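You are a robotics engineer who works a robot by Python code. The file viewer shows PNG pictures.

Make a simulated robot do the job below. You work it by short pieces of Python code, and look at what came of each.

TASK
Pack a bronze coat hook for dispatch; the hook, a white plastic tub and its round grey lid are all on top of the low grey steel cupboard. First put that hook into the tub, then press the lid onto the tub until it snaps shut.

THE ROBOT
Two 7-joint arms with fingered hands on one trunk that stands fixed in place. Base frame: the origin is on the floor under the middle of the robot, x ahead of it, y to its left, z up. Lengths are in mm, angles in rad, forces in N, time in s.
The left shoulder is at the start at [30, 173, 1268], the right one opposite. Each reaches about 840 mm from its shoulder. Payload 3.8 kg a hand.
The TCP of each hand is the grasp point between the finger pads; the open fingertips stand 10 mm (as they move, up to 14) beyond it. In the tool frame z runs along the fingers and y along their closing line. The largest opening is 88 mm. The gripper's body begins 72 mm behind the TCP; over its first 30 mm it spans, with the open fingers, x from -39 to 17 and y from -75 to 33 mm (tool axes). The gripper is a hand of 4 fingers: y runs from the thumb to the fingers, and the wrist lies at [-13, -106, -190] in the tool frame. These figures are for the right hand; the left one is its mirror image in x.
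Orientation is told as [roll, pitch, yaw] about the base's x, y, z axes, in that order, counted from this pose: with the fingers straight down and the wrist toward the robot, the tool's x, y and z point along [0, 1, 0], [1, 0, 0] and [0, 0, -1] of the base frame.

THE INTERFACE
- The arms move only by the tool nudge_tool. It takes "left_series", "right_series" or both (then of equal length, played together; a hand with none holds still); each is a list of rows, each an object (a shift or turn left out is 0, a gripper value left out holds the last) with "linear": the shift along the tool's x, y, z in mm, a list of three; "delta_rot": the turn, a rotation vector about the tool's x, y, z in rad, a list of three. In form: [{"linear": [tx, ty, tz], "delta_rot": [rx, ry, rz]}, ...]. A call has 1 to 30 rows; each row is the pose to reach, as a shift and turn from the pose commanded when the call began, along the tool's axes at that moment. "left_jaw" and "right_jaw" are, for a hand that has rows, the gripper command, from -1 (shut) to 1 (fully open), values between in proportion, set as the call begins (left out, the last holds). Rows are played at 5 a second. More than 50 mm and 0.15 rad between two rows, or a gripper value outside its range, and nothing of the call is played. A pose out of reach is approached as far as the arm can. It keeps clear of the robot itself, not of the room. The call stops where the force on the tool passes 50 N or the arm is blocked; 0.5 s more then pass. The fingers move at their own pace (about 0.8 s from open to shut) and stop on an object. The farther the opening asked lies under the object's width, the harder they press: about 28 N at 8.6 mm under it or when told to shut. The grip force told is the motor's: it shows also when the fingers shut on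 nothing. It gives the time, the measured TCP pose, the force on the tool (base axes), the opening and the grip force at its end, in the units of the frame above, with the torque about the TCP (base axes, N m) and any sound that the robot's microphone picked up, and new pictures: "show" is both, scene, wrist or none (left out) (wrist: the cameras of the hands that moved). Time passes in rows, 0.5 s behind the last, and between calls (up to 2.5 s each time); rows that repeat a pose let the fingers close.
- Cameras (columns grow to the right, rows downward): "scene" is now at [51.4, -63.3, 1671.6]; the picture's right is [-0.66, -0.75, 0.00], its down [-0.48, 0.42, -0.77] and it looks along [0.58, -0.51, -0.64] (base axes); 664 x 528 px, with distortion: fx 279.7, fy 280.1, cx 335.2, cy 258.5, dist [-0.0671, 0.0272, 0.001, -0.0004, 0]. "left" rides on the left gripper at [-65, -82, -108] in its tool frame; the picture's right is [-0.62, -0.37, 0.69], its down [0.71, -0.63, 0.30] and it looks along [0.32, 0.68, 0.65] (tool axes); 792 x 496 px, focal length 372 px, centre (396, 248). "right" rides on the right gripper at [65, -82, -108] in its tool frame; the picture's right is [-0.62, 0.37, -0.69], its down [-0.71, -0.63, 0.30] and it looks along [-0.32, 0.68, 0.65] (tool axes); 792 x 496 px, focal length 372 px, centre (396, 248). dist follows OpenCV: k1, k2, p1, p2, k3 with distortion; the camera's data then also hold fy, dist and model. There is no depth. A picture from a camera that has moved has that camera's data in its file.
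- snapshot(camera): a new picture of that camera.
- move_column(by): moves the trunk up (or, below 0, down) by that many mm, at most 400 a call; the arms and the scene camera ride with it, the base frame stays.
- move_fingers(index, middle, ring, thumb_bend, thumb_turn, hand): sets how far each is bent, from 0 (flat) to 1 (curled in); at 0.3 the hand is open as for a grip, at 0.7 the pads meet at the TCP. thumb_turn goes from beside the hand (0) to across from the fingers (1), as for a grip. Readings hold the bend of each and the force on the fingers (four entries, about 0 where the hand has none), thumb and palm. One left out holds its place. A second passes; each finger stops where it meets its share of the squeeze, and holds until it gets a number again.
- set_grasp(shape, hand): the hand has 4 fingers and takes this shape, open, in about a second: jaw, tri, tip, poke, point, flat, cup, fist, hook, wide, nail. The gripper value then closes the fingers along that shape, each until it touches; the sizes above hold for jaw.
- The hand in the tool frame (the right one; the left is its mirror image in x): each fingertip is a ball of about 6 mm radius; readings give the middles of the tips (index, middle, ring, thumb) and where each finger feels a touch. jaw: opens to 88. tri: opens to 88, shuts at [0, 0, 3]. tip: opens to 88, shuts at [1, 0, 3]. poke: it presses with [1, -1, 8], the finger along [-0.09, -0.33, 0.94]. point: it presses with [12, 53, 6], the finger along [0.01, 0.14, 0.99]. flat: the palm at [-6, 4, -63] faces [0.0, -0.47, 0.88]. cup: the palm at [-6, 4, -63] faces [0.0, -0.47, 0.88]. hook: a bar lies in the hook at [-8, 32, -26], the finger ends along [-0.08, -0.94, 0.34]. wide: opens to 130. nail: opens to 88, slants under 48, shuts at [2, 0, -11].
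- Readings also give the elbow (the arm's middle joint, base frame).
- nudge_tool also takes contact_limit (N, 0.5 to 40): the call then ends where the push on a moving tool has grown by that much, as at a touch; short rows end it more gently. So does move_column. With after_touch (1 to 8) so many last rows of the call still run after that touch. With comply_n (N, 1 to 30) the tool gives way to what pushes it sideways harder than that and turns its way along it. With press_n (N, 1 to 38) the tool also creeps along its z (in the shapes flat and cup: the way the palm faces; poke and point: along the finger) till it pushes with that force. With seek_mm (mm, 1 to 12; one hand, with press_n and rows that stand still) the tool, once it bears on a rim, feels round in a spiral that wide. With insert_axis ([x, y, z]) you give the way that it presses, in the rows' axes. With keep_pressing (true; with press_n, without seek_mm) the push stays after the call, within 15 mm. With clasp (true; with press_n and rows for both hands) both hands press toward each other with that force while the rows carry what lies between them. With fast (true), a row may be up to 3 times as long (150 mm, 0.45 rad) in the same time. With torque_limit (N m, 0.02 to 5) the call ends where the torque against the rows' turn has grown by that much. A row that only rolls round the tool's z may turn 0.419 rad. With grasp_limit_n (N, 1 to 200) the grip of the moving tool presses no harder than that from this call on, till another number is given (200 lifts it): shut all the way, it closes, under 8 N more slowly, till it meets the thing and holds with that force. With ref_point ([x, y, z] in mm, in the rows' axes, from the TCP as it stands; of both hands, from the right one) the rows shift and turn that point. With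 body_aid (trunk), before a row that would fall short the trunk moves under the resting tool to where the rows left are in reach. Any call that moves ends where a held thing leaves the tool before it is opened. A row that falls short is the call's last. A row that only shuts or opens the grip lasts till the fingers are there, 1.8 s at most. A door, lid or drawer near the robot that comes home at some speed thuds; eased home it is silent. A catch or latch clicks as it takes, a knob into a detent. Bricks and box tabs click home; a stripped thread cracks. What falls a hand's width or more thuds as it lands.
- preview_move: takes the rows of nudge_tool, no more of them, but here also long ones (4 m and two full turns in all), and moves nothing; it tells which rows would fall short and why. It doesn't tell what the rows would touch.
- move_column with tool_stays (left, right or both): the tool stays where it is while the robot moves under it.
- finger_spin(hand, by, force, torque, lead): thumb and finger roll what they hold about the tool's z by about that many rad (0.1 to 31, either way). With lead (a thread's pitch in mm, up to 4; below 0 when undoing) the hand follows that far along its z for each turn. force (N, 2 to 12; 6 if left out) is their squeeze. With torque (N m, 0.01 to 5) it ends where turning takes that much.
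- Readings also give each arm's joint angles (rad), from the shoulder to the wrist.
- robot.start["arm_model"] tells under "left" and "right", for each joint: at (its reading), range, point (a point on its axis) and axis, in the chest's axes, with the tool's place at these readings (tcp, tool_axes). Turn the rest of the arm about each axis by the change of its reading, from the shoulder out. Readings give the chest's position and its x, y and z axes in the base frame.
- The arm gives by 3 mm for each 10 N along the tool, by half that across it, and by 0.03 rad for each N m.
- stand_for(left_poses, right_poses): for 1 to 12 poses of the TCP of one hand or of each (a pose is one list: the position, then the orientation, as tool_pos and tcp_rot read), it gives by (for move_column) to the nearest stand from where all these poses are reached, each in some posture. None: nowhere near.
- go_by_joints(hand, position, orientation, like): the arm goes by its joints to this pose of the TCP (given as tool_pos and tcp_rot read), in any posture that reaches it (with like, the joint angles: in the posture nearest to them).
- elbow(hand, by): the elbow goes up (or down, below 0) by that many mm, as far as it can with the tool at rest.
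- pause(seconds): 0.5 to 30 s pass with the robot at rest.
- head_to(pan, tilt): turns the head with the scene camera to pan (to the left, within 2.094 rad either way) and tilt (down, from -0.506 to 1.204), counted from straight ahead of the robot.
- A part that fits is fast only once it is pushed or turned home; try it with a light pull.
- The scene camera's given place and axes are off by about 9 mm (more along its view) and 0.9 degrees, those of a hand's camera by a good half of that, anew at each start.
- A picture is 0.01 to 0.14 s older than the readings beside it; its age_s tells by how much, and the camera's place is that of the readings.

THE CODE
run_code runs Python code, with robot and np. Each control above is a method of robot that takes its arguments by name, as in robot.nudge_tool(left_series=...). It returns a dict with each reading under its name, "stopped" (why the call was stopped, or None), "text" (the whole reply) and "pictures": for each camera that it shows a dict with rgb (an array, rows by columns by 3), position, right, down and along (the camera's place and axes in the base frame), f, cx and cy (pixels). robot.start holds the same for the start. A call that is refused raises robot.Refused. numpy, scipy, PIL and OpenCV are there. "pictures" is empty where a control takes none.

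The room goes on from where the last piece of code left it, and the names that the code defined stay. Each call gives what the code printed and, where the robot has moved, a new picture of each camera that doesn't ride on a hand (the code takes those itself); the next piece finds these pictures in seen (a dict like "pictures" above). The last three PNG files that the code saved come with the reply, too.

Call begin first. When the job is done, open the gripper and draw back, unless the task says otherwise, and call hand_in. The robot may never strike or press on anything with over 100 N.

Request:
begin()

```text
The code runs in /workdir/runs/start0.
clock: 0.0
left_tool_pos: [427.8, -39.5, 1264.8]
left_tcp_rot: [-0.001, -0.001, -0.001]
left_contact_force: [0.1, -0.2, -0.4]
left_moment: [0.01, -0.01, -0.01]
left_width: 87.5
left_grasp_force: 0.1
left_shape: jaw
left_bend: [0.3, 0.3, 0.3, 0.3, 0.97]
left_finger forces: [0.1, 0.0, 0.0, 0.0, 0.1, 0.1]
left_fingertips: [[-5.0, 48.8, 0.9], [9.4, 50.3, 3.3], [23.1, 49.8, 0.0], [0.3, -50.2, 1.0]]
left_joint angles: [-0.782, 0.363, -0.082, 1.981, -1.019, 0.744, 1.356]
left_elbow: [137.3, 177.5, 1572.6]
right_tool_pos: [343.0, -394.0, 1223.9]
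right_tcp_rot: [0.001, 0.001, -0.001]
right_contact_force: [0.9, -0.5, 0.4]
right_moment: [-0.02, 0.01, -0.01]
right_width: 87.4
right_grasp_force: 0.0
right_shape: jaw
right_bend: [0.3, 0.3, 0.3, 0.3, 0.97]
right_finger forces: [0.0, 0.0, 0.1, 0.0, 0.0, 0.1]
right_fingertips: [[5.0, 48.3, 1.7], [-9.0, 49.7, 3.0], [-23.1, 49.9, -0.8], [0.9, -50.2, 1.0]]
right_joint angles: [0.408, -0.154, -0.251, 2.204, 0.318, 0.398, -1.037]
right_elbow: [12.2, -287.3, 1572.0]
trunk travel left (down, up): [-275.0, 315.0]
chest position: [0.7, -0.2, 1267.6]
chest axes: [[1.0, 0.0, -0.0002], [0.0, 1.0, 0.0001], [0.0002, -0.0001, 1.0]]
head pan, tilt: [-0.726, 0.691]
at 0 s; pictures: scene
```

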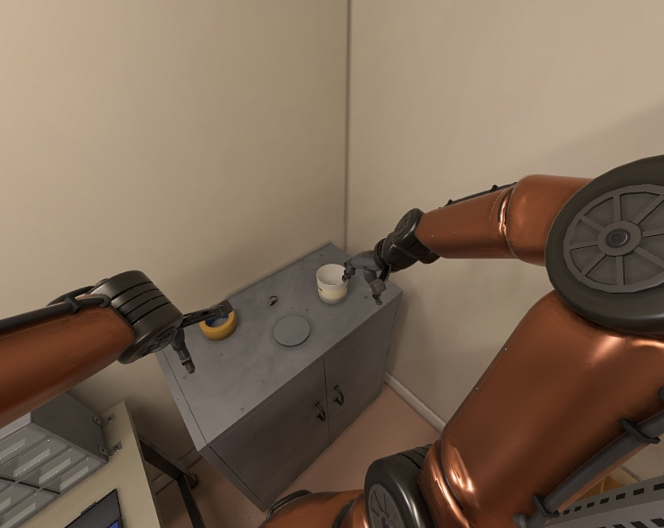

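```python
from PIL import Image
import cv2
print(robot.start.keys())
for c in ['scene','left','right']:
    r=robot.snapshot(camera=c)
    print(r.keys())
    p=r['pictures'][c]
    print({k:v for k,v in p.items() if k!='rgb'})
    im=Image.fromarray(p['rgb'])
    if c=='scene':
        im=im.crop((140,210,420,430)).resize((1120,880),Image.BICUBIC)
    im.save(c+'.png')
print(robot.start['arm_model'])
```

```text
dict_keys(['stopped', 'text', 'clock', 'left_tool_pos', 'left_tcp_rot', 'left_contact_force', 'left_moment', 'left_width', 'left_grasp_force', 'left_shape', 'left_bend', 'left_finger forces', 'left_fingertips', 'left_joint angles', 'left_elbow', 'right_tool_pos', 'right_tcp_rot', 'right_contact_force', 'right_moment', 'right_width', 'right_grasp_force', 'right_shape', 'right_bend', 'right_finger forces', 'right_fingertips', 'right_joint angles', 'right_elbow', 'trunk travel left (down, up)', 'chest position', 'chest axes', 'head pan, tilt', 'pictures', 'arm_model'])
dict_keys(['stopped', 'text', 'taken', 'pictures'])
{'position': array([  51.4,  -63.3, 1671.6]), 'right': array([-0.6638, -0.7479,  0.    ]), 'down': array([-0.4773,  0.4235, -0.77  ]), 'along': array([ 0.5759, -0.5111, -0.6381]), 'f': 279.7, 'cx': 335.2, 'cy': 258.5, 'fy': 280.1, 'dist': array([-0.0671,  0.0272,  0.001 , -0.0004,  0.    ]), 'model': 'radial', 'age_s': 0.03}
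dict_keys(['stopped', 'text', 'taken', 'pictures'])
{'position': array([ 344.2, -105.7, 1372.7]), 'right': array([-0.3686, -0.6197, -0.6929]), 'down': array([-0.6298,  0.7148, -0.3042]), 'along': array([ 0.6838,  0.3242, -0.6537]), 'f': 372.3, 'cx': 396.0, 'cy': 248.0, 'age_s': 0.021}
dict_keys(['stopped', 'text', 'taken', 'pictures'])
{'position': array([ 260.1, -328.7, 1332.9]), 'right': array([ 0.3679, -0.6203,  0.6928]), 'down': array([-0.6305, -0.714 , -0.3045]), 'along': array([ 0.6835, -0.3248, -0.6537]), 'f': 372.3, 'cx': 396.0, 'cy': 248.0, 'age_s': 0.04}
{'left': {'at': [-0.78208, 0.36268, -0.08203, 1.98112, -1.01997, 0.74334, 1.35525], 'range': [[-2.25147, 2.25147], [-1.46608, 2.05949], [-2.56563, 2.56563], [0.03491, 2.56563], [-2.86234, 2.86234], [-2.00713, 2.00713], [-3.00197, 3.00197]], 'point': [[29.8, 119.3, -148.3], [29.8, 173.6, 0.2], [54.1, 181.9, 93.5], [136.4, 177.0, 306.6], [208.0, 107.2, 288.5], [321.0, -26.6, 187.1], [363.2, -26.6, 131.2]], 'axis': [[-0.0002, 0.343, 0.9394], [0.7048, 0.6664, -0.2432], [-0.2515, -0.0859, -0.9641], [0.6481, 0.7248, -0.2336], [-0.5588, 0.6611, 0.5007], [0.7801, 0.214, 0.588], [-0.6019, 0.0, 0.7986]], 'slides': [False, False, False, False, False, False, False], 'tcp': [427.0, -39.2, -2.7], 'tool_axes': [[-0.0001, 1.0, -0.0001], [1.0, 0.0001, 0.0001], [0.0001, -0.0001, -1.0]]}, 'right': {'at': [0.40806, -0.15376, -0.25045, 2.20435, 0.31765, 0.39828, -1.03742], 'range': [[-2.25147, 2.25147], [-1.46608, 2.05949], [-2.56563, 2.56563], [0.03491, 2.56563], [-2.86234, 2.86234], [-2.00713, 2.00713], [-3.00197, 3.00197]], 'point': [[29.8, -119.1, -148.3], [29.8, -173.3, 0.3], [16.2, -200.6, 92.1], [12.1, -286.2, 303.9], [92.3, -339.1, 270.8], [236.4, -406.7, 145.9], [278.6, -406.8, 90.0]], 'axis': [[0.0002, 0.3428, -0.9394], [0.3968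, 0.8623, 0.3147], [-0.1407, -0.2817, 0.9491], [0.6093, 0.731, 0.3073], [0.7123, -0.3342, -0.6173], [0.6877, 0.5086, 0.5182], [0.6019, -0.0002, -0.7986]], 'slides': [False, False, False, False, False, False, False], 'tcp': [342.4, -394.2, -43.9], 'tool_axes': [[0.0001, 1.0, -0.0003], [1.0, -0.0001, 0.0001], [0.0001, -0.0002, -1.0]]}}
at 0 s; pictures: scene.png, left.png, right.png
```

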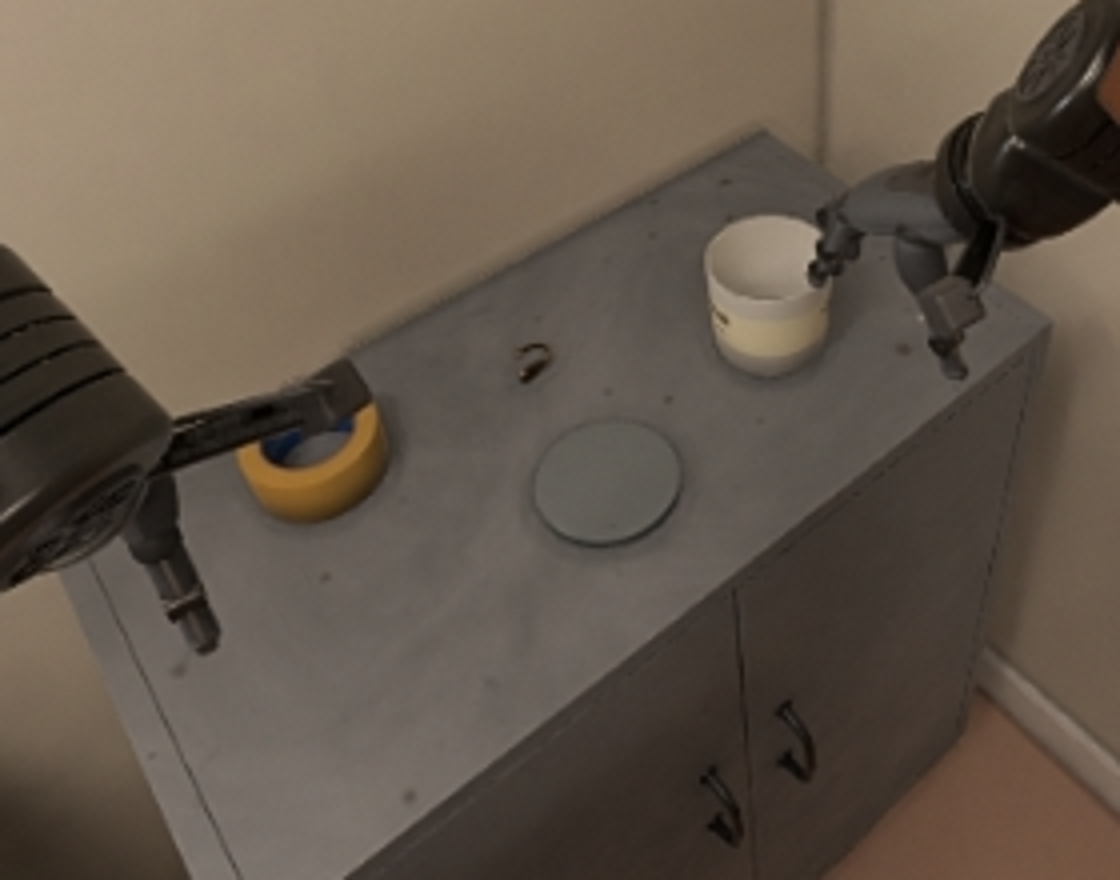

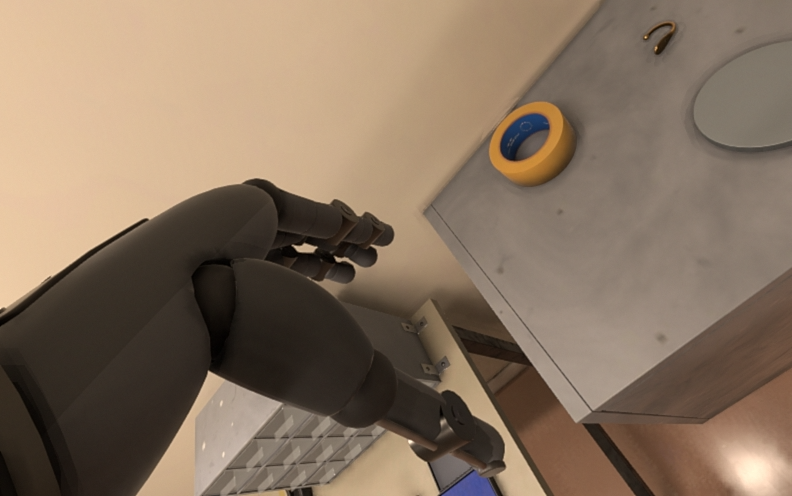

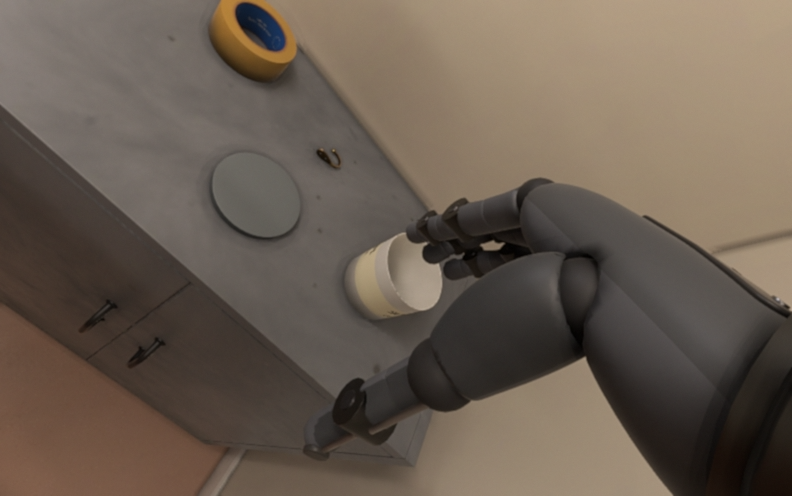

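```python
from scipy.spatial.transform import Rotation as Rot
P0={c:robot.snapshot(camera=c)['pictures'][c] for c in ['scene','left','right']}
def ray(p,u,v):
    if 'dist' in p and p.get('dist') is not None:
        K=np.array([[p['f'],0,p['cx']],[0,p.get('fy',p['f']),p['cy']],[0,0,1]])
        x,y=cv2.undistortPoints(np.array([[[u,v]]],float),K,np.array(p['dist'],float))[0,0]
    else:
        x=(u-p['cx'])/p['f'];y=(v-p['cy'])/p['f']
    d=np.array(p['along'])+x*np.array(p['right'])+y*np.array(p['down'])
    return np.array(p['position'],float),d/np.linalg.norm(d)
def onz(p,u,v,z):
    o,d=ray(p,u,v);return o+d*(z-o[2])/d[2]
def tri(obs):
    A=np.zeros((3,3));b=np.zeros(3);rs=[ray(*o) for o in obs]
    for o,d in rs:
        M=np.eye(3)-np.outer(d,d);A+=M;b+=M@o
    X=np.linalg.solve(A,b)
    return X.round(1),[round(float(np.linalg.norm(np.cross(X-o,d))),1) for o,d in rs]
def proj(p,X):
    X=np.atleast_2d(X)-np.array(p['position'])
    x=X@p['right']/(X@p['along']);y=X@p['down']/(X@p['along'])
    if p.get('dist') is not None:
        k1,k2,p1,p2,k3=p['dist'];r2=x*x+y*y;s=1+k1*r2+k2*r2*r2+k3*r2**3
        x,y=x*s+2*p1*x*y+p2*(r2+2*x*x),y*s+p1*(r2+2*y*y)+2*p2*x*y
    return np.stack([p['cx']+p['f']*x,p['cy']+p.get('fy',p['f'])*y],-1)
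S,L,R=P0['scene'],P0['left'],P0['right']
sc=lambda u,v:(S,140+u/4-.5,210+v/4-.5)
print('hook blob',tri([sc(530,373),(L,660,47),(R,323,154)]))
print('lid',tri([sc(608,482),(R,256,194)]))
print('tape',tri([sc(312,448),(L,526,135),(R,259,25)]))
print('tubtop',tri([sc(768,257),(R,415,272)]))
print('spot',tri([sc(325,577),(L,560,212),(R,171,38)]))
print('spot',tri([sc(668,399),(R,320,229)]))
print('spot',tri([sc(903,349),(R,377,368)]))
print('spot',tri([sc(408,795),(L,661,338)]))
print('corner',tri([sc(1050,322),(R,410,464)]))
```

```text
hook blob (array([ 700.8, -339. ,  917.8]), [4.3, 2.4, 6.2])
lid (array([ 560.4, -322.4,  915.9]), [3.9, 3.9])
tape (array([ 724.7, -156.8,  958.3]), [14.2, 5.9, 8.9])
tubtop (array([ 605. , -537.7,  999.1]), [1.4, 1.4])
spot (array([ 641.1, -112.8,  903. ]), [5.7, 2.9, 6.8])
spot (array([ 599.5, -413.9,  913.6]), [4.2, 4.2])
spot (array([ 485.9, -587.9,  941.9]), [3.0, 3.0])
spot (array([450.7, -82.2, 891.6]), [1.5, 1.5])
corner (array([ 460. , -787.5,  851.7]), [2.2, 2.2])
at 0 s; pictures: none, as the robot has not moved
```

```python
R0=np.array([[0,1,0],[1,0,0],[0,0,-1.]]).T
def Rm(rpy): return Rot.from_euler('xyz',rpy).as_matrix()@R0
def rpy(Rr): return Rot.from_matrix(Rr@R0.T).as_euler('xyz')
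st=dict(robot.start)
def upd(r):
    for k,v in r.items():
        if k not in('pictures',): st[k]=v
    return r
def pose(h): return np.array(st[h+'_tool_pos'],float),Rm(st[h+'_tcp_rot'])
def rows_to(h,pos,Rt=None,step=40,astep=0.12,n=None,base=None):
    p,Rc=base if base is not None else pose(h)
    if Rt is None: Rt=Rc
    d=Rc.T@(np.array(pos,float)-p); rv=Rot.from_matrix(Rc.T@Rt).as_rotvec()
    if n is None: n=max(1,int(np.ceil(max(np.linalg.norm(d)/step,np.linalg.norm(rv)/astep))))
    return [{'linear':[float(x) for x in d*(i+1)/n],'delta_rot':[float(x) for x in rv*(i+1)/n]} for i in range(n)]
def rep(h,r=None):
    print(h,'pos',st[h+'_tool_pos'],'rot',st[h+'_tcp_rot'],'F',st[h+'_contact_force'],'M',st[h+'_moment'],'w',st[h+'_width'],'g',st[h+'_grasp_force'],'ff',st[h+'_finger forces'],'stopped',st.get('stopped'))
def go(h,pos,Rt=None,jaw=None,step=40,astep=0.12,n=None,hold=0,quiet=False,**kw):
    rows=rows_to(h,pos,Rt,step,astep,n)
    rows+= [rows[-1]]*hold
    a={h+'_series':rows}
    if jaw is not None: a[h+'_jaw']=jaw
    r=upd(robot.nudge_tool(**a,**kw))
    if not quiet: rep(h)
    return r
def prev(h,pos,Rt=None):
    r=robot.preview_move(**{h+'_series':rows_to(h,pos,Rt)});print(r['text']);return r
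def snap(c,name=None,crop=None,scale=1):
    p=robot.snapshot(camera=c)['pictures'][c]
    if name: save(p,name,crop,scale)
    return p
def save(p,name,crop=None,scale=1):
    im=Image.fromarray(p['rgb'] if isinstance(p,dict) else p)
    if crop: im=im.crop(crop)
    if scale!=1: im=im.resize((int(im.width*scale),int(im.height*scale)),Image.BICUBIC)
    im.save(name+'.png')
print(robot.stand_for(right_poses=[[700,-339,912,0,0,0],[560,-322,912,0,0,0],[605,-538,1050,0,0,0],[605,-538,1000,0,0,-0.5]])['text'])
for (u,v) in [(212,185),(300,205),(245,153),(268,238)]: print(onz(R,u,v,912))
for (u,v) in [(533,485),(683,478),(610,420),(606,545)]: print(onz(*sc(u,v),912))
for (u,v) in [(704,258),(832,258),(770,215),(768,300)]: print(onz(*sc(u,v),999))
for (u,v) in [(765,130),(1050,322),(345,880),(60,575)]: print('edge',onz(*sc(u,v),905))
for (u,v) in [(424,211),(580,424),(600,5),(790,268)]: print('edgeL',onz(L,u,v,905))
```

```text
by: None
[ 531.18736614 -282.98615854  912.        ]
[ 609.34243396 -372.19890858  912.        ]
[ 601.52346644 -275.17720978  912.        ]
[ 533.46369053 -372.68855624  912.        ]
[ 596.35137886 -274.55644351  912.        ]
[ 520.98382438 -370.85337787  912.        ]
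[ 610.18973654 -360.62208696  912.        ]
[ 510.68902066 -287.22019912  912.        ]
[ 640.53801624 -493.07761115  999.        ]
[ 565.47910956 -577.65285783  999.        ]
[ 645.74835237 -574.97446098  999.        ]
[ 563.59149775 -501.10168567  999.        ]
edge [ 846.28546394 -741.21909766  905.        ]
edge [ 434.92894871 -742.88884496  905.        ]
edge [423.0965083  -25.58007945 905.        ]
edge [771.85415949  49.19860001 905.        ]
edgeL [841.73063528  37.29692592 905.        ]
edgeL [427.85547372  40.29425484 905.        ]
edgeL [ 844.43733193 -375.68616604  905.        ]
edgeL [ 430.81348602 -203.4244012   905.        ]
at 0 s; pictures: scene
```

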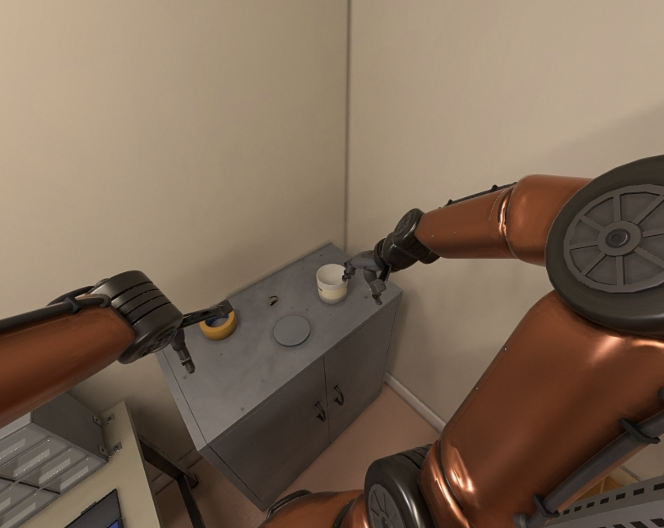

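```python
for nm,pos in [('hook',[700,-339,912]),('lid',[562,-324,912]),('tub',[605,-538,1000]),('tubhi',[605,-538,1060])]:
    for yaw in [-0.8,-0.4,0,0.4]:
        print(nm,yaw,[robot.stand_for(right_poses=[pos+list(rpy(Rot.from_euler('z',yaw).as_matrix()@Rm([0,pit,0])))])['text'] for pit in [0,-0.3]])
```

```text
hook -0.8 ['by: None', 'by: -200.0']
hook -0.4 ['by: -100.0', 'by: -200.0']
hook 0 ['by: -200.0', 'by: -200.0']
hook 0.4 ['by: None', 'by: -200.0']
lid -0.8 ['by: 0.0', 'by: 0.0']
lid -0.4 ['by: 0.0', 'by: 0.0']
lid 0 ['by: 0.0', 'by: 0.0']
lid 0.4 ['by: -100.0', 'by: 0.0']
tub -0.8 ['by: 0.0', 'by: -100.0']
tub -0.4 ['by: 0.0', 'by: -100.0']
tub 0 ['by: None', 'by: -100.0']
tub 0.4 ['by: None', 'by: None']
tubhi -0.8 ['by: 0.0', 'by: 0.0']
tubhi -0.4 ['by: 0.0', 'by: 0.0']
tubhi 0 ['by: None', 'by: 0.0']
tubhi 0.4 ['by: None', 'by: None']
at 0 s; pictures: scene
```

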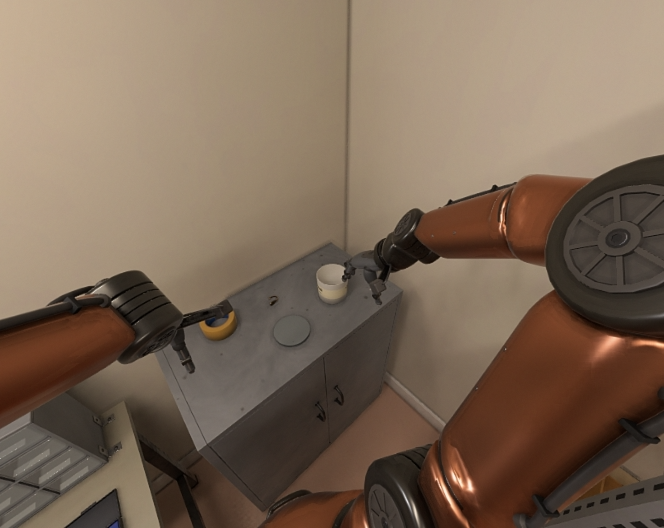

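```python
upd(robot.move_column(by=-130)); rep('right');rep('left')
r=go('right',[480,-350,1060],Rm([0,0,0]))
A1=snap('right','a1')
r=go('right',[620,-350,1030],Rm([0,0,-0.2]))
A2=snap('right','a2')
print(st['chest position'],st['right_elbow'])
```

```text
right pos [342.9, -394.2, 1094.9] rot [0.001, 0.001, -0.001] F [0.0, -0.3, -0.6] M [-0.03, 0.0, 0.01] w 87.4 g 0.0 ff [0.0, 0.0, 0.0, 0.0, 0.0, 0.0] stopped None
left pos [427.0, -40.4, 1135.0] rot [-0.001, -0.001, -0.001] F [0.1, 1.1, -0.1] M [0.0, -0.01, 0.01] w 87.5 g 0.0 ff [0.0, 0.0, 0.0, 0.1, 0.0, 0.1] stopped None
right pos [478.0, -350.1, 1058.9] rot [0.001, 0.001, -0.001] F [0.4, 0.7, 0.4] M [0.01, -0.02, -0.01] w 87.4 g 0.0 ff [0.0, 0.0, 0.1, 0.1, 0.1, 0.0] stopped None
right pos [619.4, -346.9, 1030.8] rot [0.0, 0.001, -0.193] F [-0.2, -0.7, 0.5] M [-0.02, 0.0, 0.0] w 87.4 g 0.1 ff [0.1, 0.0, 0.1, 0.0, 0.1, 0.1] stopped None
[0.6, -0.0, 1138.1] [254.4, -266.9, 1352.1]
at 5 s; pictures: scene, a1.png, a2.png
```

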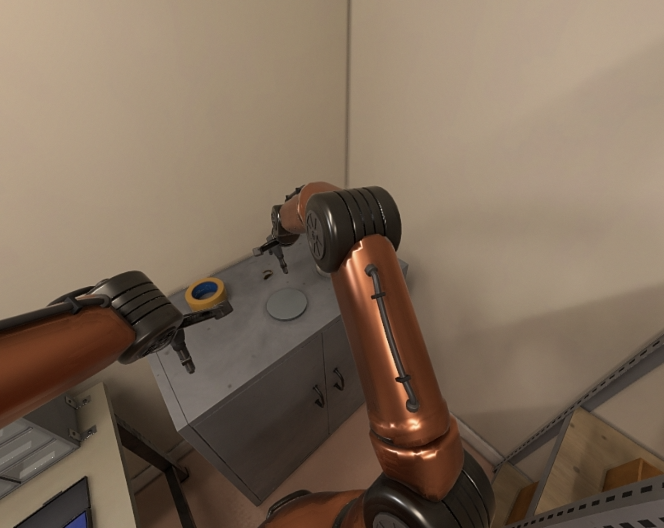

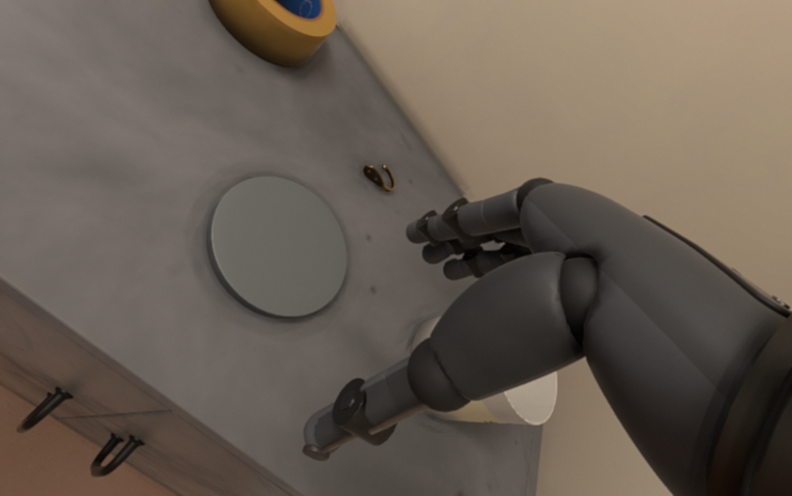

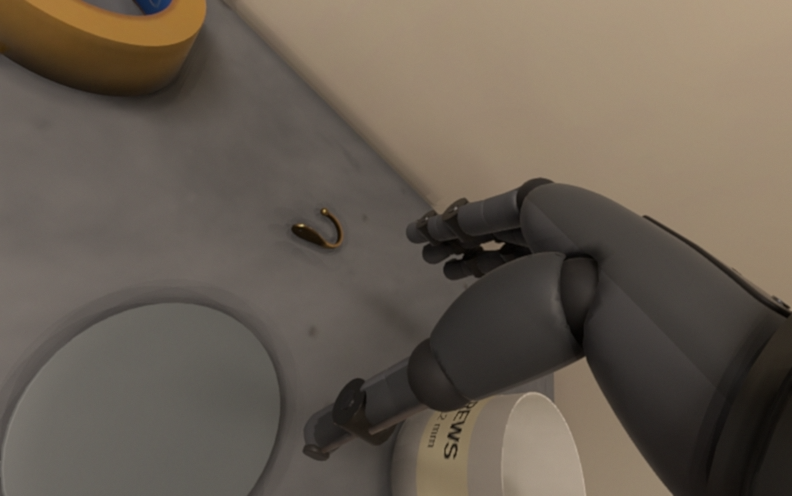

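```python
save(A1,'a1c',(190,140,420,340),4)
save(A2,'a2c',(270,180,390,280),8)
r=go('right',[665,-350,965],Rm([0,0,-0.2]))
A3=snap('right','a3')
print(A3['position'])
```

```text
right pos [666.8, -352.8, 964.3] rot [-0.002, -0.002, -0.203] F [-0.1, -0.6, 1.0] M [0.03, 0.01, 0.01] w 87.4 g 0.1 ff [0.1, 0.0, 0.1, 0.0, 0.1, 0.0] stopped None
[ 598.4 -271.4 1073.7]
at 6 s; pictures: scene, a1c.png, a2c.png, a3.png
```

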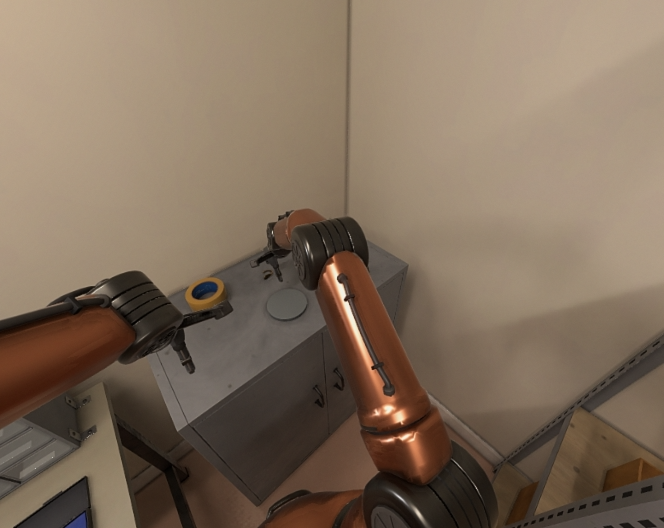

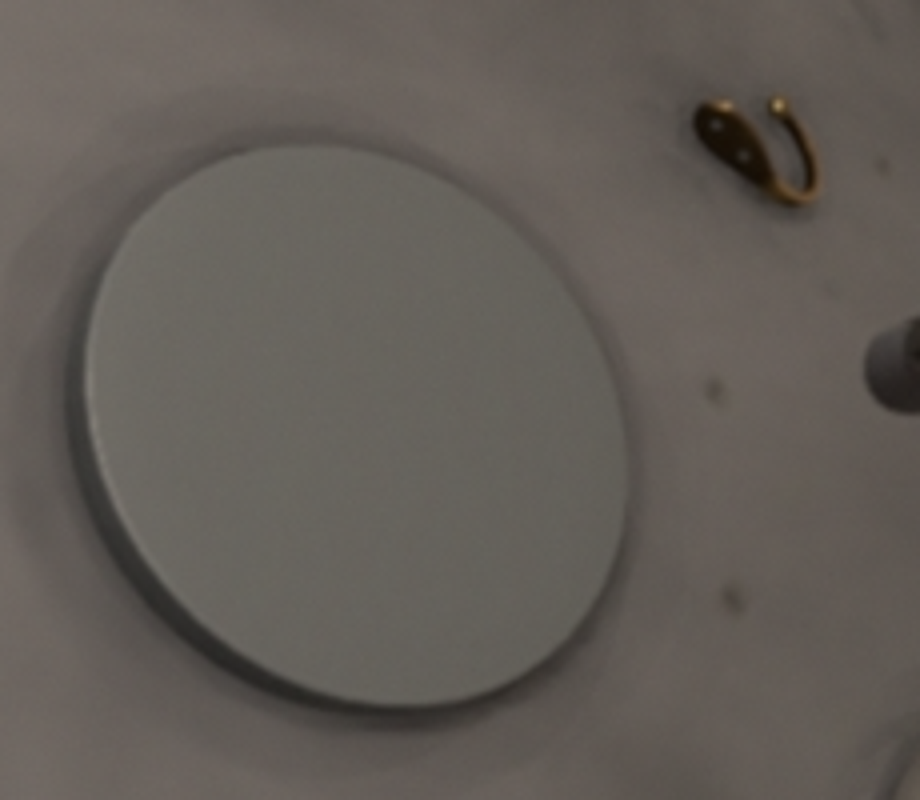

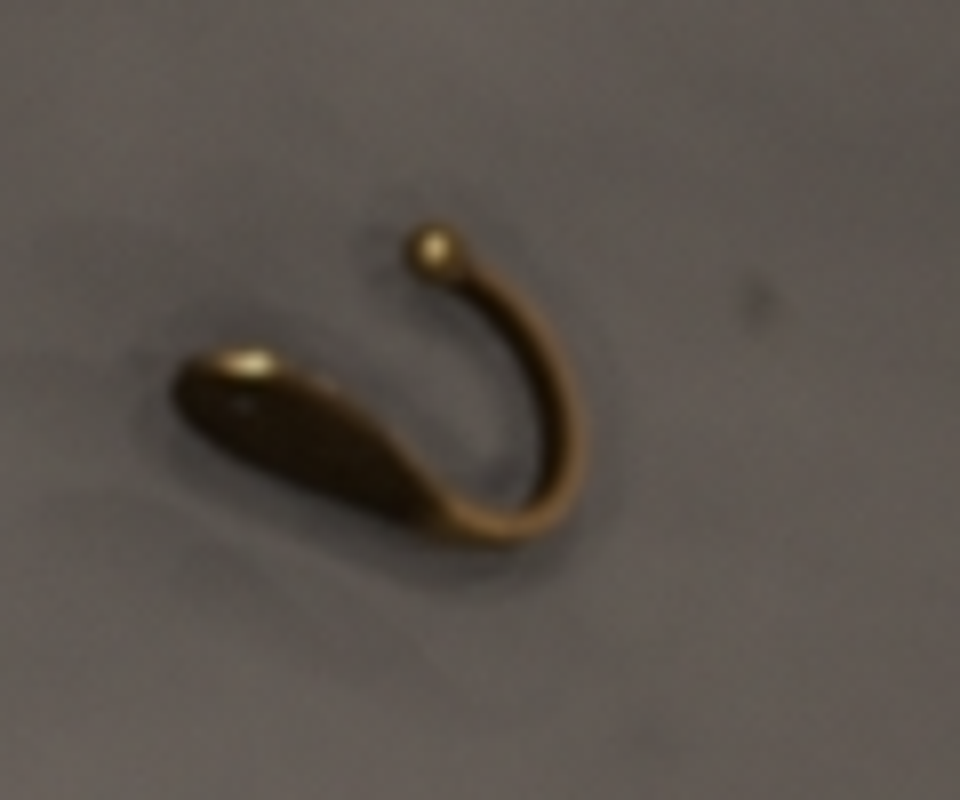

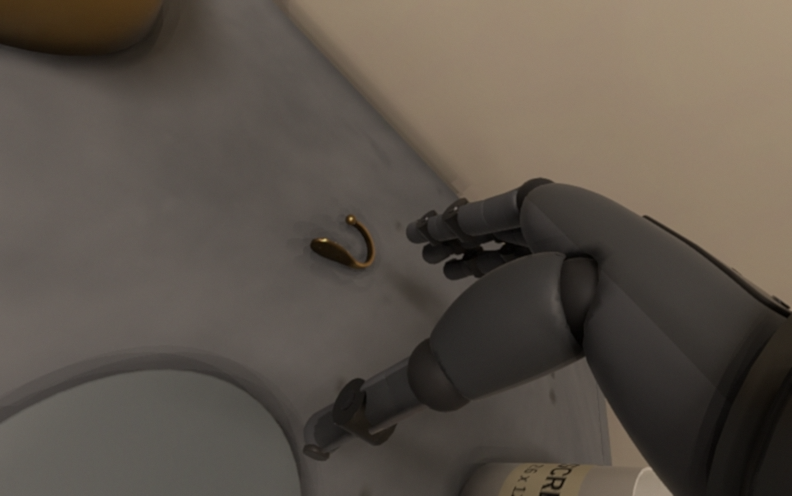

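```python
save(A3,'a3c',(295,195,415,295),8)
a1=lambda u,v:(A1,190+u/4-.5,140+v/4-.5)
a2=lambda u,v:(A2,270+u/8-.5,180+v/8-.5)
print('ball',tri([a1(778,106),a2(436,252),(A3,350.5,219.3)]))
print('spot',tri([a1(883,164),a2(760,300),(A3,397.5,226)]))
print('spot2',tri([a1(714,390),(A2,312,331)]))
print('plate end',tri([a1(700,110),a2(180,378),(A3,311,243)]))
print('bend',tri([a1(803,198),a2(535,525),(A3,364,265)]))
```

```text
ball (array([ 745.5, -347.6,  906.6]), [0.4, 0.4, 0.7])
spot (array([ 772.6, -385.4,  903.5]), [0.1, 0.1, 0.2])
spot2 (array([ 653.7, -382. ,  902.8]), [0.1, 0.1])
plate end (array([ 710.6, -330.2,  911.3]), [0.2, 0.4, 0.3])
bend (array([ 723.6, -368.6,  908.6]), [0.6, 0.5, 1.0])
at 6 s; pictures: a3c.png
```

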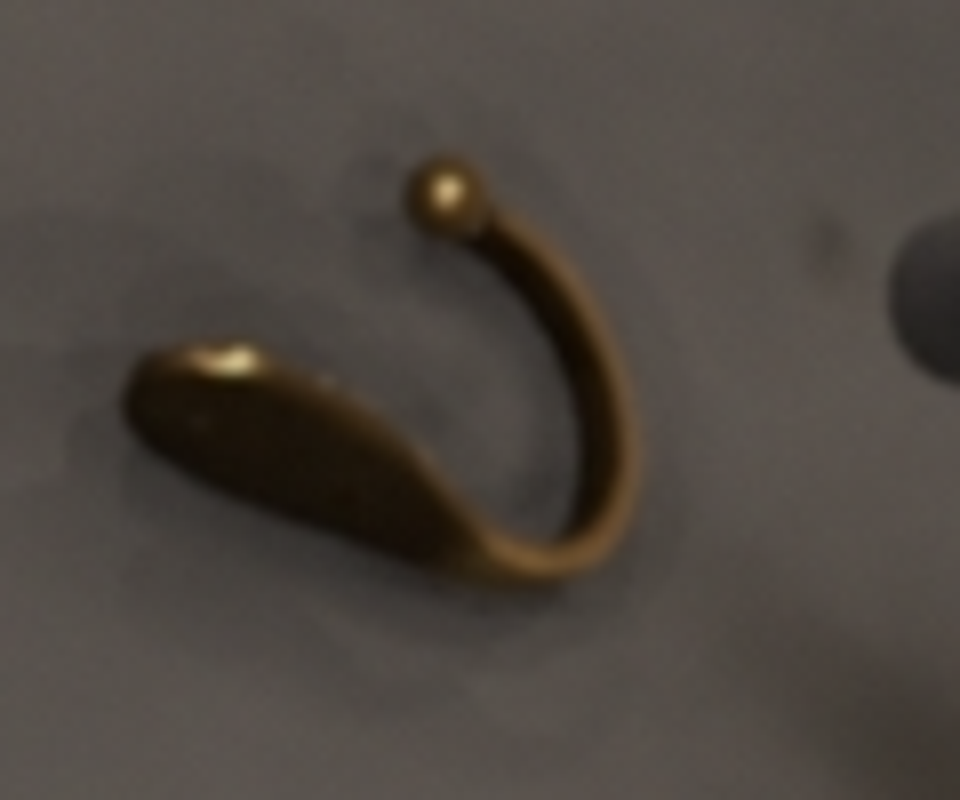

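```python
def snapp(h,name=None):
    p=snap(h,name); p['tcp']=pose(h); return p
A1['tcp']=(np.array([478.0,-350.1,1058.9]),Rm([0.001,0.001,-0.001]))
A2['tcp']=(np.array([619.4,-346.9,1030.8]),Rm([0,0.001,-0.193]))
A3['tcp']=pose('right')
go('right',[620,-400,1070],Rm([0,0,-0.3]))
go('right',[590,-420,1080],Rm([0,0,-1.0]),hold=2)
A4=snapp('right','a4')
go('right',[560,-560,1090],Rm([0,0,-0.4]),hold=2)
A5=snapp('right','a5')
go('right',[500,-480,1080],Rm([0,-0.2,0.3]),hold=2)
A6=snapp('right','a6')
```

```text
right pos [622.1, -401.2, 1069.8] rot [0.003, -0.002, -0.299] F [1.0, -0.1, 0.8] M [0.0, 0.04, -0.01] w 87.4 g 0.1 ff [0.1, 0.0, 0.0, 0.1, 0.0, 0.1] stopped None
right pos [587.7, -419.6, 1080.9] rot [0.0, 0.0, -1.005] F [0.6, 0.2, -0.7] M [0.03, 0.01, 0.01] w 87.4 g 0.0 ff [0.0, 0.0, 0.0, 0.0, 0.0, 0.0] stopped None
right pos [560.2, -559.2, 1090.4] rot [-0.006, 0.004, -0.393] F [-0.1, -0.7, -0.1] M [0.01, 0.0, -0.03] w 87.4 g 0.1 ff [0.1, 0.0, 0.1, 0.0, 0.0, 0.1] stopped None
right pos [499.7, -481.4, 1080.7] rot [0.001, -0.206, 0.295] F [0.1, 0.5, -0.1] M [0.01, 0.03, -0.02] w 87.4 g 0.0 ff [0.0, 0.0, 0.0, 0.0, 0.0, 0.0] stopped None
at 13 s; pictures: scene, a4.png, a5.png, a6.png
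```

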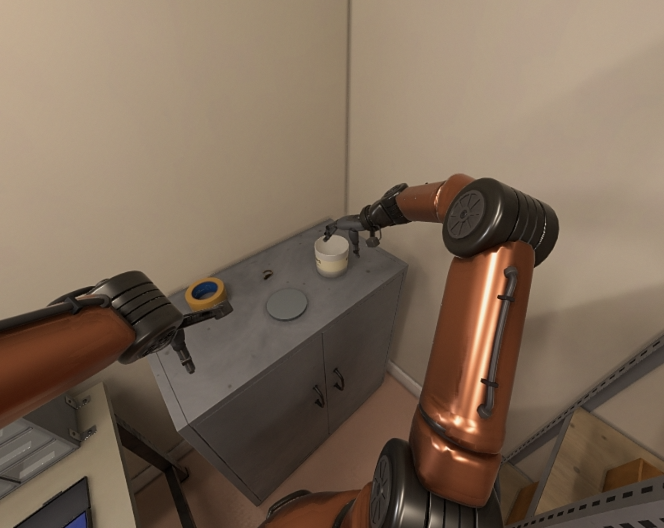

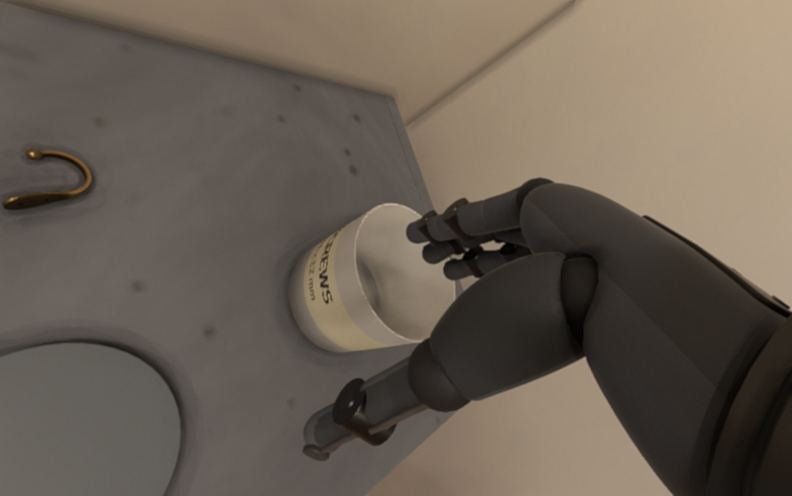

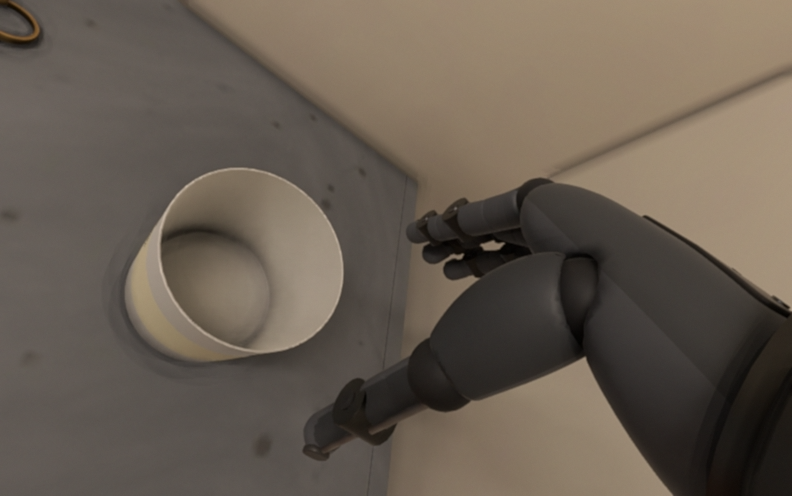

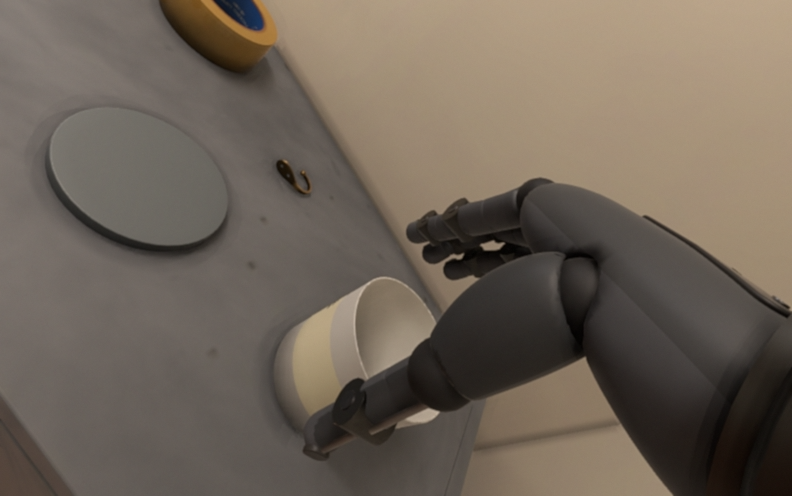

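```python
from scipy.optimize import least_squares
from scipy import ndimage as ndi
def blob(p,u,v,rad=7,sign=-1):
    g=p['rgb'].astype(float).mean(2); g=ndi.gaussian_filter(g,0.8)
    for it in range(3):
        yy,xx=np.mgrid[int(round(v))-rad:int(round(v))+rad+1,int(round(u))-rad:int(round(u))+rad+1]
        xx=np.clip(xx,0,g.shape[1]-1);yy=np.clip(yy,0,g.shape[0]-1)
        w=g[yy,xx]; rr=np.hypot(xx-u,yy-v); bg=np.median(w[(rr>rad-2)&(rr<=rad+.5)])
        d=sign*(w-bg)*(rr<=rad); d=np.clip(d-0.35*d.max(),0,None)
        u,v=(d*xx).sum()/d.sum(),(d*yy).sum()/d.sum()
    return u,v
R['tcp']=(np.array([343.0,-394.0,1223.9]),Rm([0.001,0.001,-0.001]))
obs={
's1':[(A1,410.3,180.5),(A2,364.5,217),(A3,397.5,226),(A4,99,122)],
's2':[(A1,368,237),(A2,312,331),(A4,138,286),(A6,263,218)],
's3':[(A1,373,289),(A4,209,331),(A5,9,214),(A6,251,265),(R,320,229)],
's4':[(A4,292,402),(A5,29,357),(A6,213,352),(R,314,271)],
's5':[(A4,297,88),(A5,313,117)],
's6':[(A4,357,118),(A5,362,171)],
's7':[(A4,347,153),(A5,331,188)],
's8':[(A4,353,170),(A5,326,205)],
's9':[(A4,282,119),(A5,276,125)],
's10':[(A5,263,445),(R,377,368)],
}
ob2={k:[(p,)+blob(p,u,v,9 if (p is A4 and k in('s2','s3')) or (p is A5 and k in('s3','s4','s10')) else 6) for p,u,v in o] for k,o in obs.items()}
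ob2['ball']=[a1(778,106),a2(436,252),(A3,295+447/8-.5,195+195/8-.5),(A4,33.5,154)]
for k,o in ob2.items(): print(k,tri(o),[(round(u,1),round(v,1)) for p,u,v in o])
def corr(p,x):
    q=dict(p);B=np.array([p['right'],p['down'],p['along']]).T
    B2=B@Rot.from_rotvec(x[3:6]).as_matrix()
    q['position']=np.array(p['position'])+B@x[:3];q['right'],q['down'],q['along']=B2.T
    return q
def fit(ob2):
    ks=list(ob2);X0=np.concatenate([np.zeros(6)]+[tri(ob2[k])[0] for k in ks])
    def res(x):
        out=[x[:3]/4*0.7,x[3:6]/0.007*0.7]
        for i,k in enumerate(ks):
            X=x[6+3*i:9+3*i]
            for p,u,v in ob2[k]: out.append(proj(corr(p,x),X)[0]-[u,v])
        zs=[x[8+3*i] for i,k in enumerate(ks) if k[0]=='s']
        out.append((np.array(zs)-np.mean(zs))*2)
        return np.concatenate(out)
    s=least_squares(res,X0,loss='soft_l1')
    print('cam',s.x[:6].round(4),'rms',np.sqrt(np.mean(s.fun**2)),'before',np.sqrt(np.mean(res(X0)**2)))
    print('sd',np.sqrt(np.diag(np.linalg.inv(s.jac.T@s.jac)))[:9].round(4)*0.7)
    for i,k in enumerate(ks): print(k,s.x[6+3*i:9+3*i].round(1))
    return s.x[:6]
CX=fit(ob2)
```

```text
s1 (array([ 775.9, -387.5,  900.6]), [0.8, 0.9, 0.8, 1.3]) [(np.float64(410.2), np.float64(180.9)), (np.float64(364.3), np.float64(217.3)), (np.float64(398.0), np.float64(225.0)), (np.float64(98.5), np.float64(121.3))]
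s2 (array([ 654.6, -383.5,  901.3]), [0.8, 0.8, 1.1, 0.3]) [(np.float64(368.1), np.float64(237.3)), (np.float64(311.7), np.float64(331.4)), (np.float64(137.1), np.float64(286.3)), (np.float64(262.8), np.float64(219.2))]
s3 (array([ 612.1, -418.8,  901.2]), [1.2, 0.8, 0.6, 0.3, 0.1]) [(np.float64(372.7), np.float64(289.5)), (np.float64(208.7), np.float64(331.7)), (np.float64(8.3), np.float64(215.2)), (np.float64(251.0), np.float64(264.9)), (np.float64(319.4), np.float64(230.4))]
s4 (array([ 540.6, -459.8,  908.1]), [0.2, 4.1, 5.0, 8.7]) [(np.float64(290.8), np.float64(402.2)), (np.float64(28.7), np.float64(356.7)), (np.float64(212.5), np.float64(351.6)), (np.float64(316.6), np.float64(275.1))]
s5 (array([ 838. , -576.1,  901.2]), [0.4, 0.4]) [(np.float64(296.9), np.float64(87.5)), (np.float64(312.7), np.float64(117.2))]
s6 (array([ 812.1, -654.8,  900.6]), [0.4, 0.4]) [(np.float64(356.1), np.float64(117.4)), (np.float64(361.8), np.float64(171.6))]
s7 (array([ 763.4, -619.3,  900.5]), [0.4, 0.4]) [(np.float64(347.2), np.float64(152.1)), (np.float64(330.4), np.float64(187.9))]
s8 (array([ 740.6, -618.5,  900.6]), [0.3, 0.3]) [(np.float64(353.0), np.float64(170.0)), (np.float64(325.8), np.float64(204.1))]
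s9 (array([ 796.6, -542.3,  901. ]), [0.3, 0.3]) [(np.float64(281.0), np.float64(118.5)), (np.float64(276.2), np.float64(124.7))]
s10 (array([ 510.7, -615.9,  901.5]), [0.3, 0.3]) [(np.float64(262.9), np.float64(445.9)), (np.float64(376.4), np.float64(369.4))]
ball (array([ 747.4, -348.9,  904.6]), [1.1, 0.7, 0.8, 1.7]) [(384.0, 166.0), (324.0, 211.0), (350.4, 218.9), (33.5, 154)]
cam [ 5.4600e-02  9.0050e-01 -1.2872e+00 -5.0000e-04 -1.8000e-03  2.5000e-03] rms 1.1213986217610696 before 2.191632520562944
sd [1.95069e+00 9.74890e-01 1.43381e+00 2.03000e-03 2.10000e-03 2.03000e-03
 7.22120e-01 5.98220e-01 2.29880e+00]
s1 [ 775.6 -387.5  900.1]
s2 [ 654.  -383.4  900.1]
s3 [ 611.2 -418.2  900.2]
s4 [ 538.2 -462.2  900.3]
s5 [ 838.3 -576.   900.2]
s6 [ 811.5 -654.4  900.1]
s7 [ 762.7 -618.7  900.1]
s8 [ 739.9 -618.   900.1]
s9 [ 796.7 -541.9  900.1]
s10 [ 509.1 -615.9  900.2]
ball [ 747.5 -349.1  903.4]
at 13 s; pictures: none, as the robot has not moved
```

```python
ob2['s4']=ob2['s4'][:3]
CX=fit(ob2)
C=lambda p:corr(p,CX)
def circ(c,r,n=180,nrm=None):
    t=np.linspace(0,2*np.pi,n,endpoint=False)
    pts=np.stack([r*np.cos(t),r*np.sin(t),0*t],1)
    if nrm is not None: pts=pts@Rot.from_rotvec([nrm[0],nrm[1],0]).as_matrix().T
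    return np.array(c)+pts
def overlay(p,curves,name,crop=None,scale=3):
    im=p['rgb'].copy()
    if crop is None: crop=(0,0,im.shape[1],im.shape[0])
    im=np.array(Image.fromarray(im).crop(crop).resize((int((crop[2]-crop[0])*scale),int((crop[3]-crop[1])*scale)),Image.BICUBIC))
    cols=[(255,0,0),(0,255,0),(0,128,255),(255,255,0),(255,0,255)]
    for i,cv in enumerate(curves):
        for u,v in proj(p,cv):
            cv2.circle(im,(int((u+.5-crop[0])*scale),int((v+.5-crop[1])*scale)),1,cols[i%5],-1)
    Image.fromarray(im).save(name+'.png')
def fitcirc(ob,x0):
    def res(x):
        out=[]
        for p,pts in ob:
            for u,v in pts:
                q=onz(p,u,v,x[2]); out.append(np.hypot(q[0]-x[0],q[1]-x[1])-x[3])
        return out
    s=least_squares(res,x0,loss='soft_l1',f_scale=0.5);print(s.x.round(1),'rms',np.sqrt(np.mean(np.square(s.fun))).round(2));return s.x
tub=fitcirc([(C(A5),[(240,168),(343,268),(160,250),(270,352),(190,184),(305,192),(190,317),(325,325)]),(C(A4),[(390,204),(355,255),(415,341),(375,312)]),(C(A6),[(385,277),(354,325),(420,300)])],[605,-538,999,57])
lid=fitcirc([(C(A1),[(190+u/4-.5,140+v/4-.5) for u,v in [(85,370),(310,144),(628,460),(410,704),(135,228),(520,235),(180,595),(570,640)]]),(C(A2),[(165,303),(279,410),(2,450),(250,490),(60,350)]),(C(A6),[(105,107),(50,155),(228,198),(170,246)])],[562,-324,910,60])
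overlay(C(A5),[circ(tub[:3],tub[3]),circ([tub[0],tub[1],900],tub[3])],'o1',(100,150,370,380),4)
overlay(C(A1),[circ(lid[:3],lid[3]),circ([lid[0],lid[1],900],lid[3])],'o2',(190,160,370,335),5)
overlay(C(A6),[circ(tub[:3],tub[3]),circ([tub[0],tub[1],900],tub[3]),circ(lid[:3],lid[3]),circ([lid[0],lid[1],900],lid[3])],'o3',(30,90,460,450),2.5)
```

```text
cam [ 4.1320e-01  1.0587e+00 -2.0254e+00  8.0000e-04 -8.0000e-04  2.3000e-03] rms 0.3350989854951127 before 0.7711753017888359
sd [1.95461e+00 9.66420e-01 1.44179e+00 2.03000e-03 2.03000e-03 2.03000e-03
 7.11340e-01 5.93040e-01 2.31000e+00]
s1 [ 775.5 -387.5  901. ]
s2 [ 653.9 -383.4  901. ]
s3 [ 611.2 -418.3  901.1]
s4 [ 538.  -462.4  901. ]
s5 [ 838.6 -576.1  901.1]
s6 [ 811.8 -654.6  901. ]
s7 [ 762.9 -618.8  901. ]
s8 [ 740.1 -618.2  901. ]
s9 [ 796.8 -542.   901.1]
s10 [ 509.1 -615.9  901.1]
ball [ 747.1 -349.   904.7]
[ 606.6 -538.6 1001.3   56. ] rms 0.74
[ 571.6 -324.7  912.6   59.1] rms 0.65
at 13 s; pictures: o1.png, o2.png, o3.png
```

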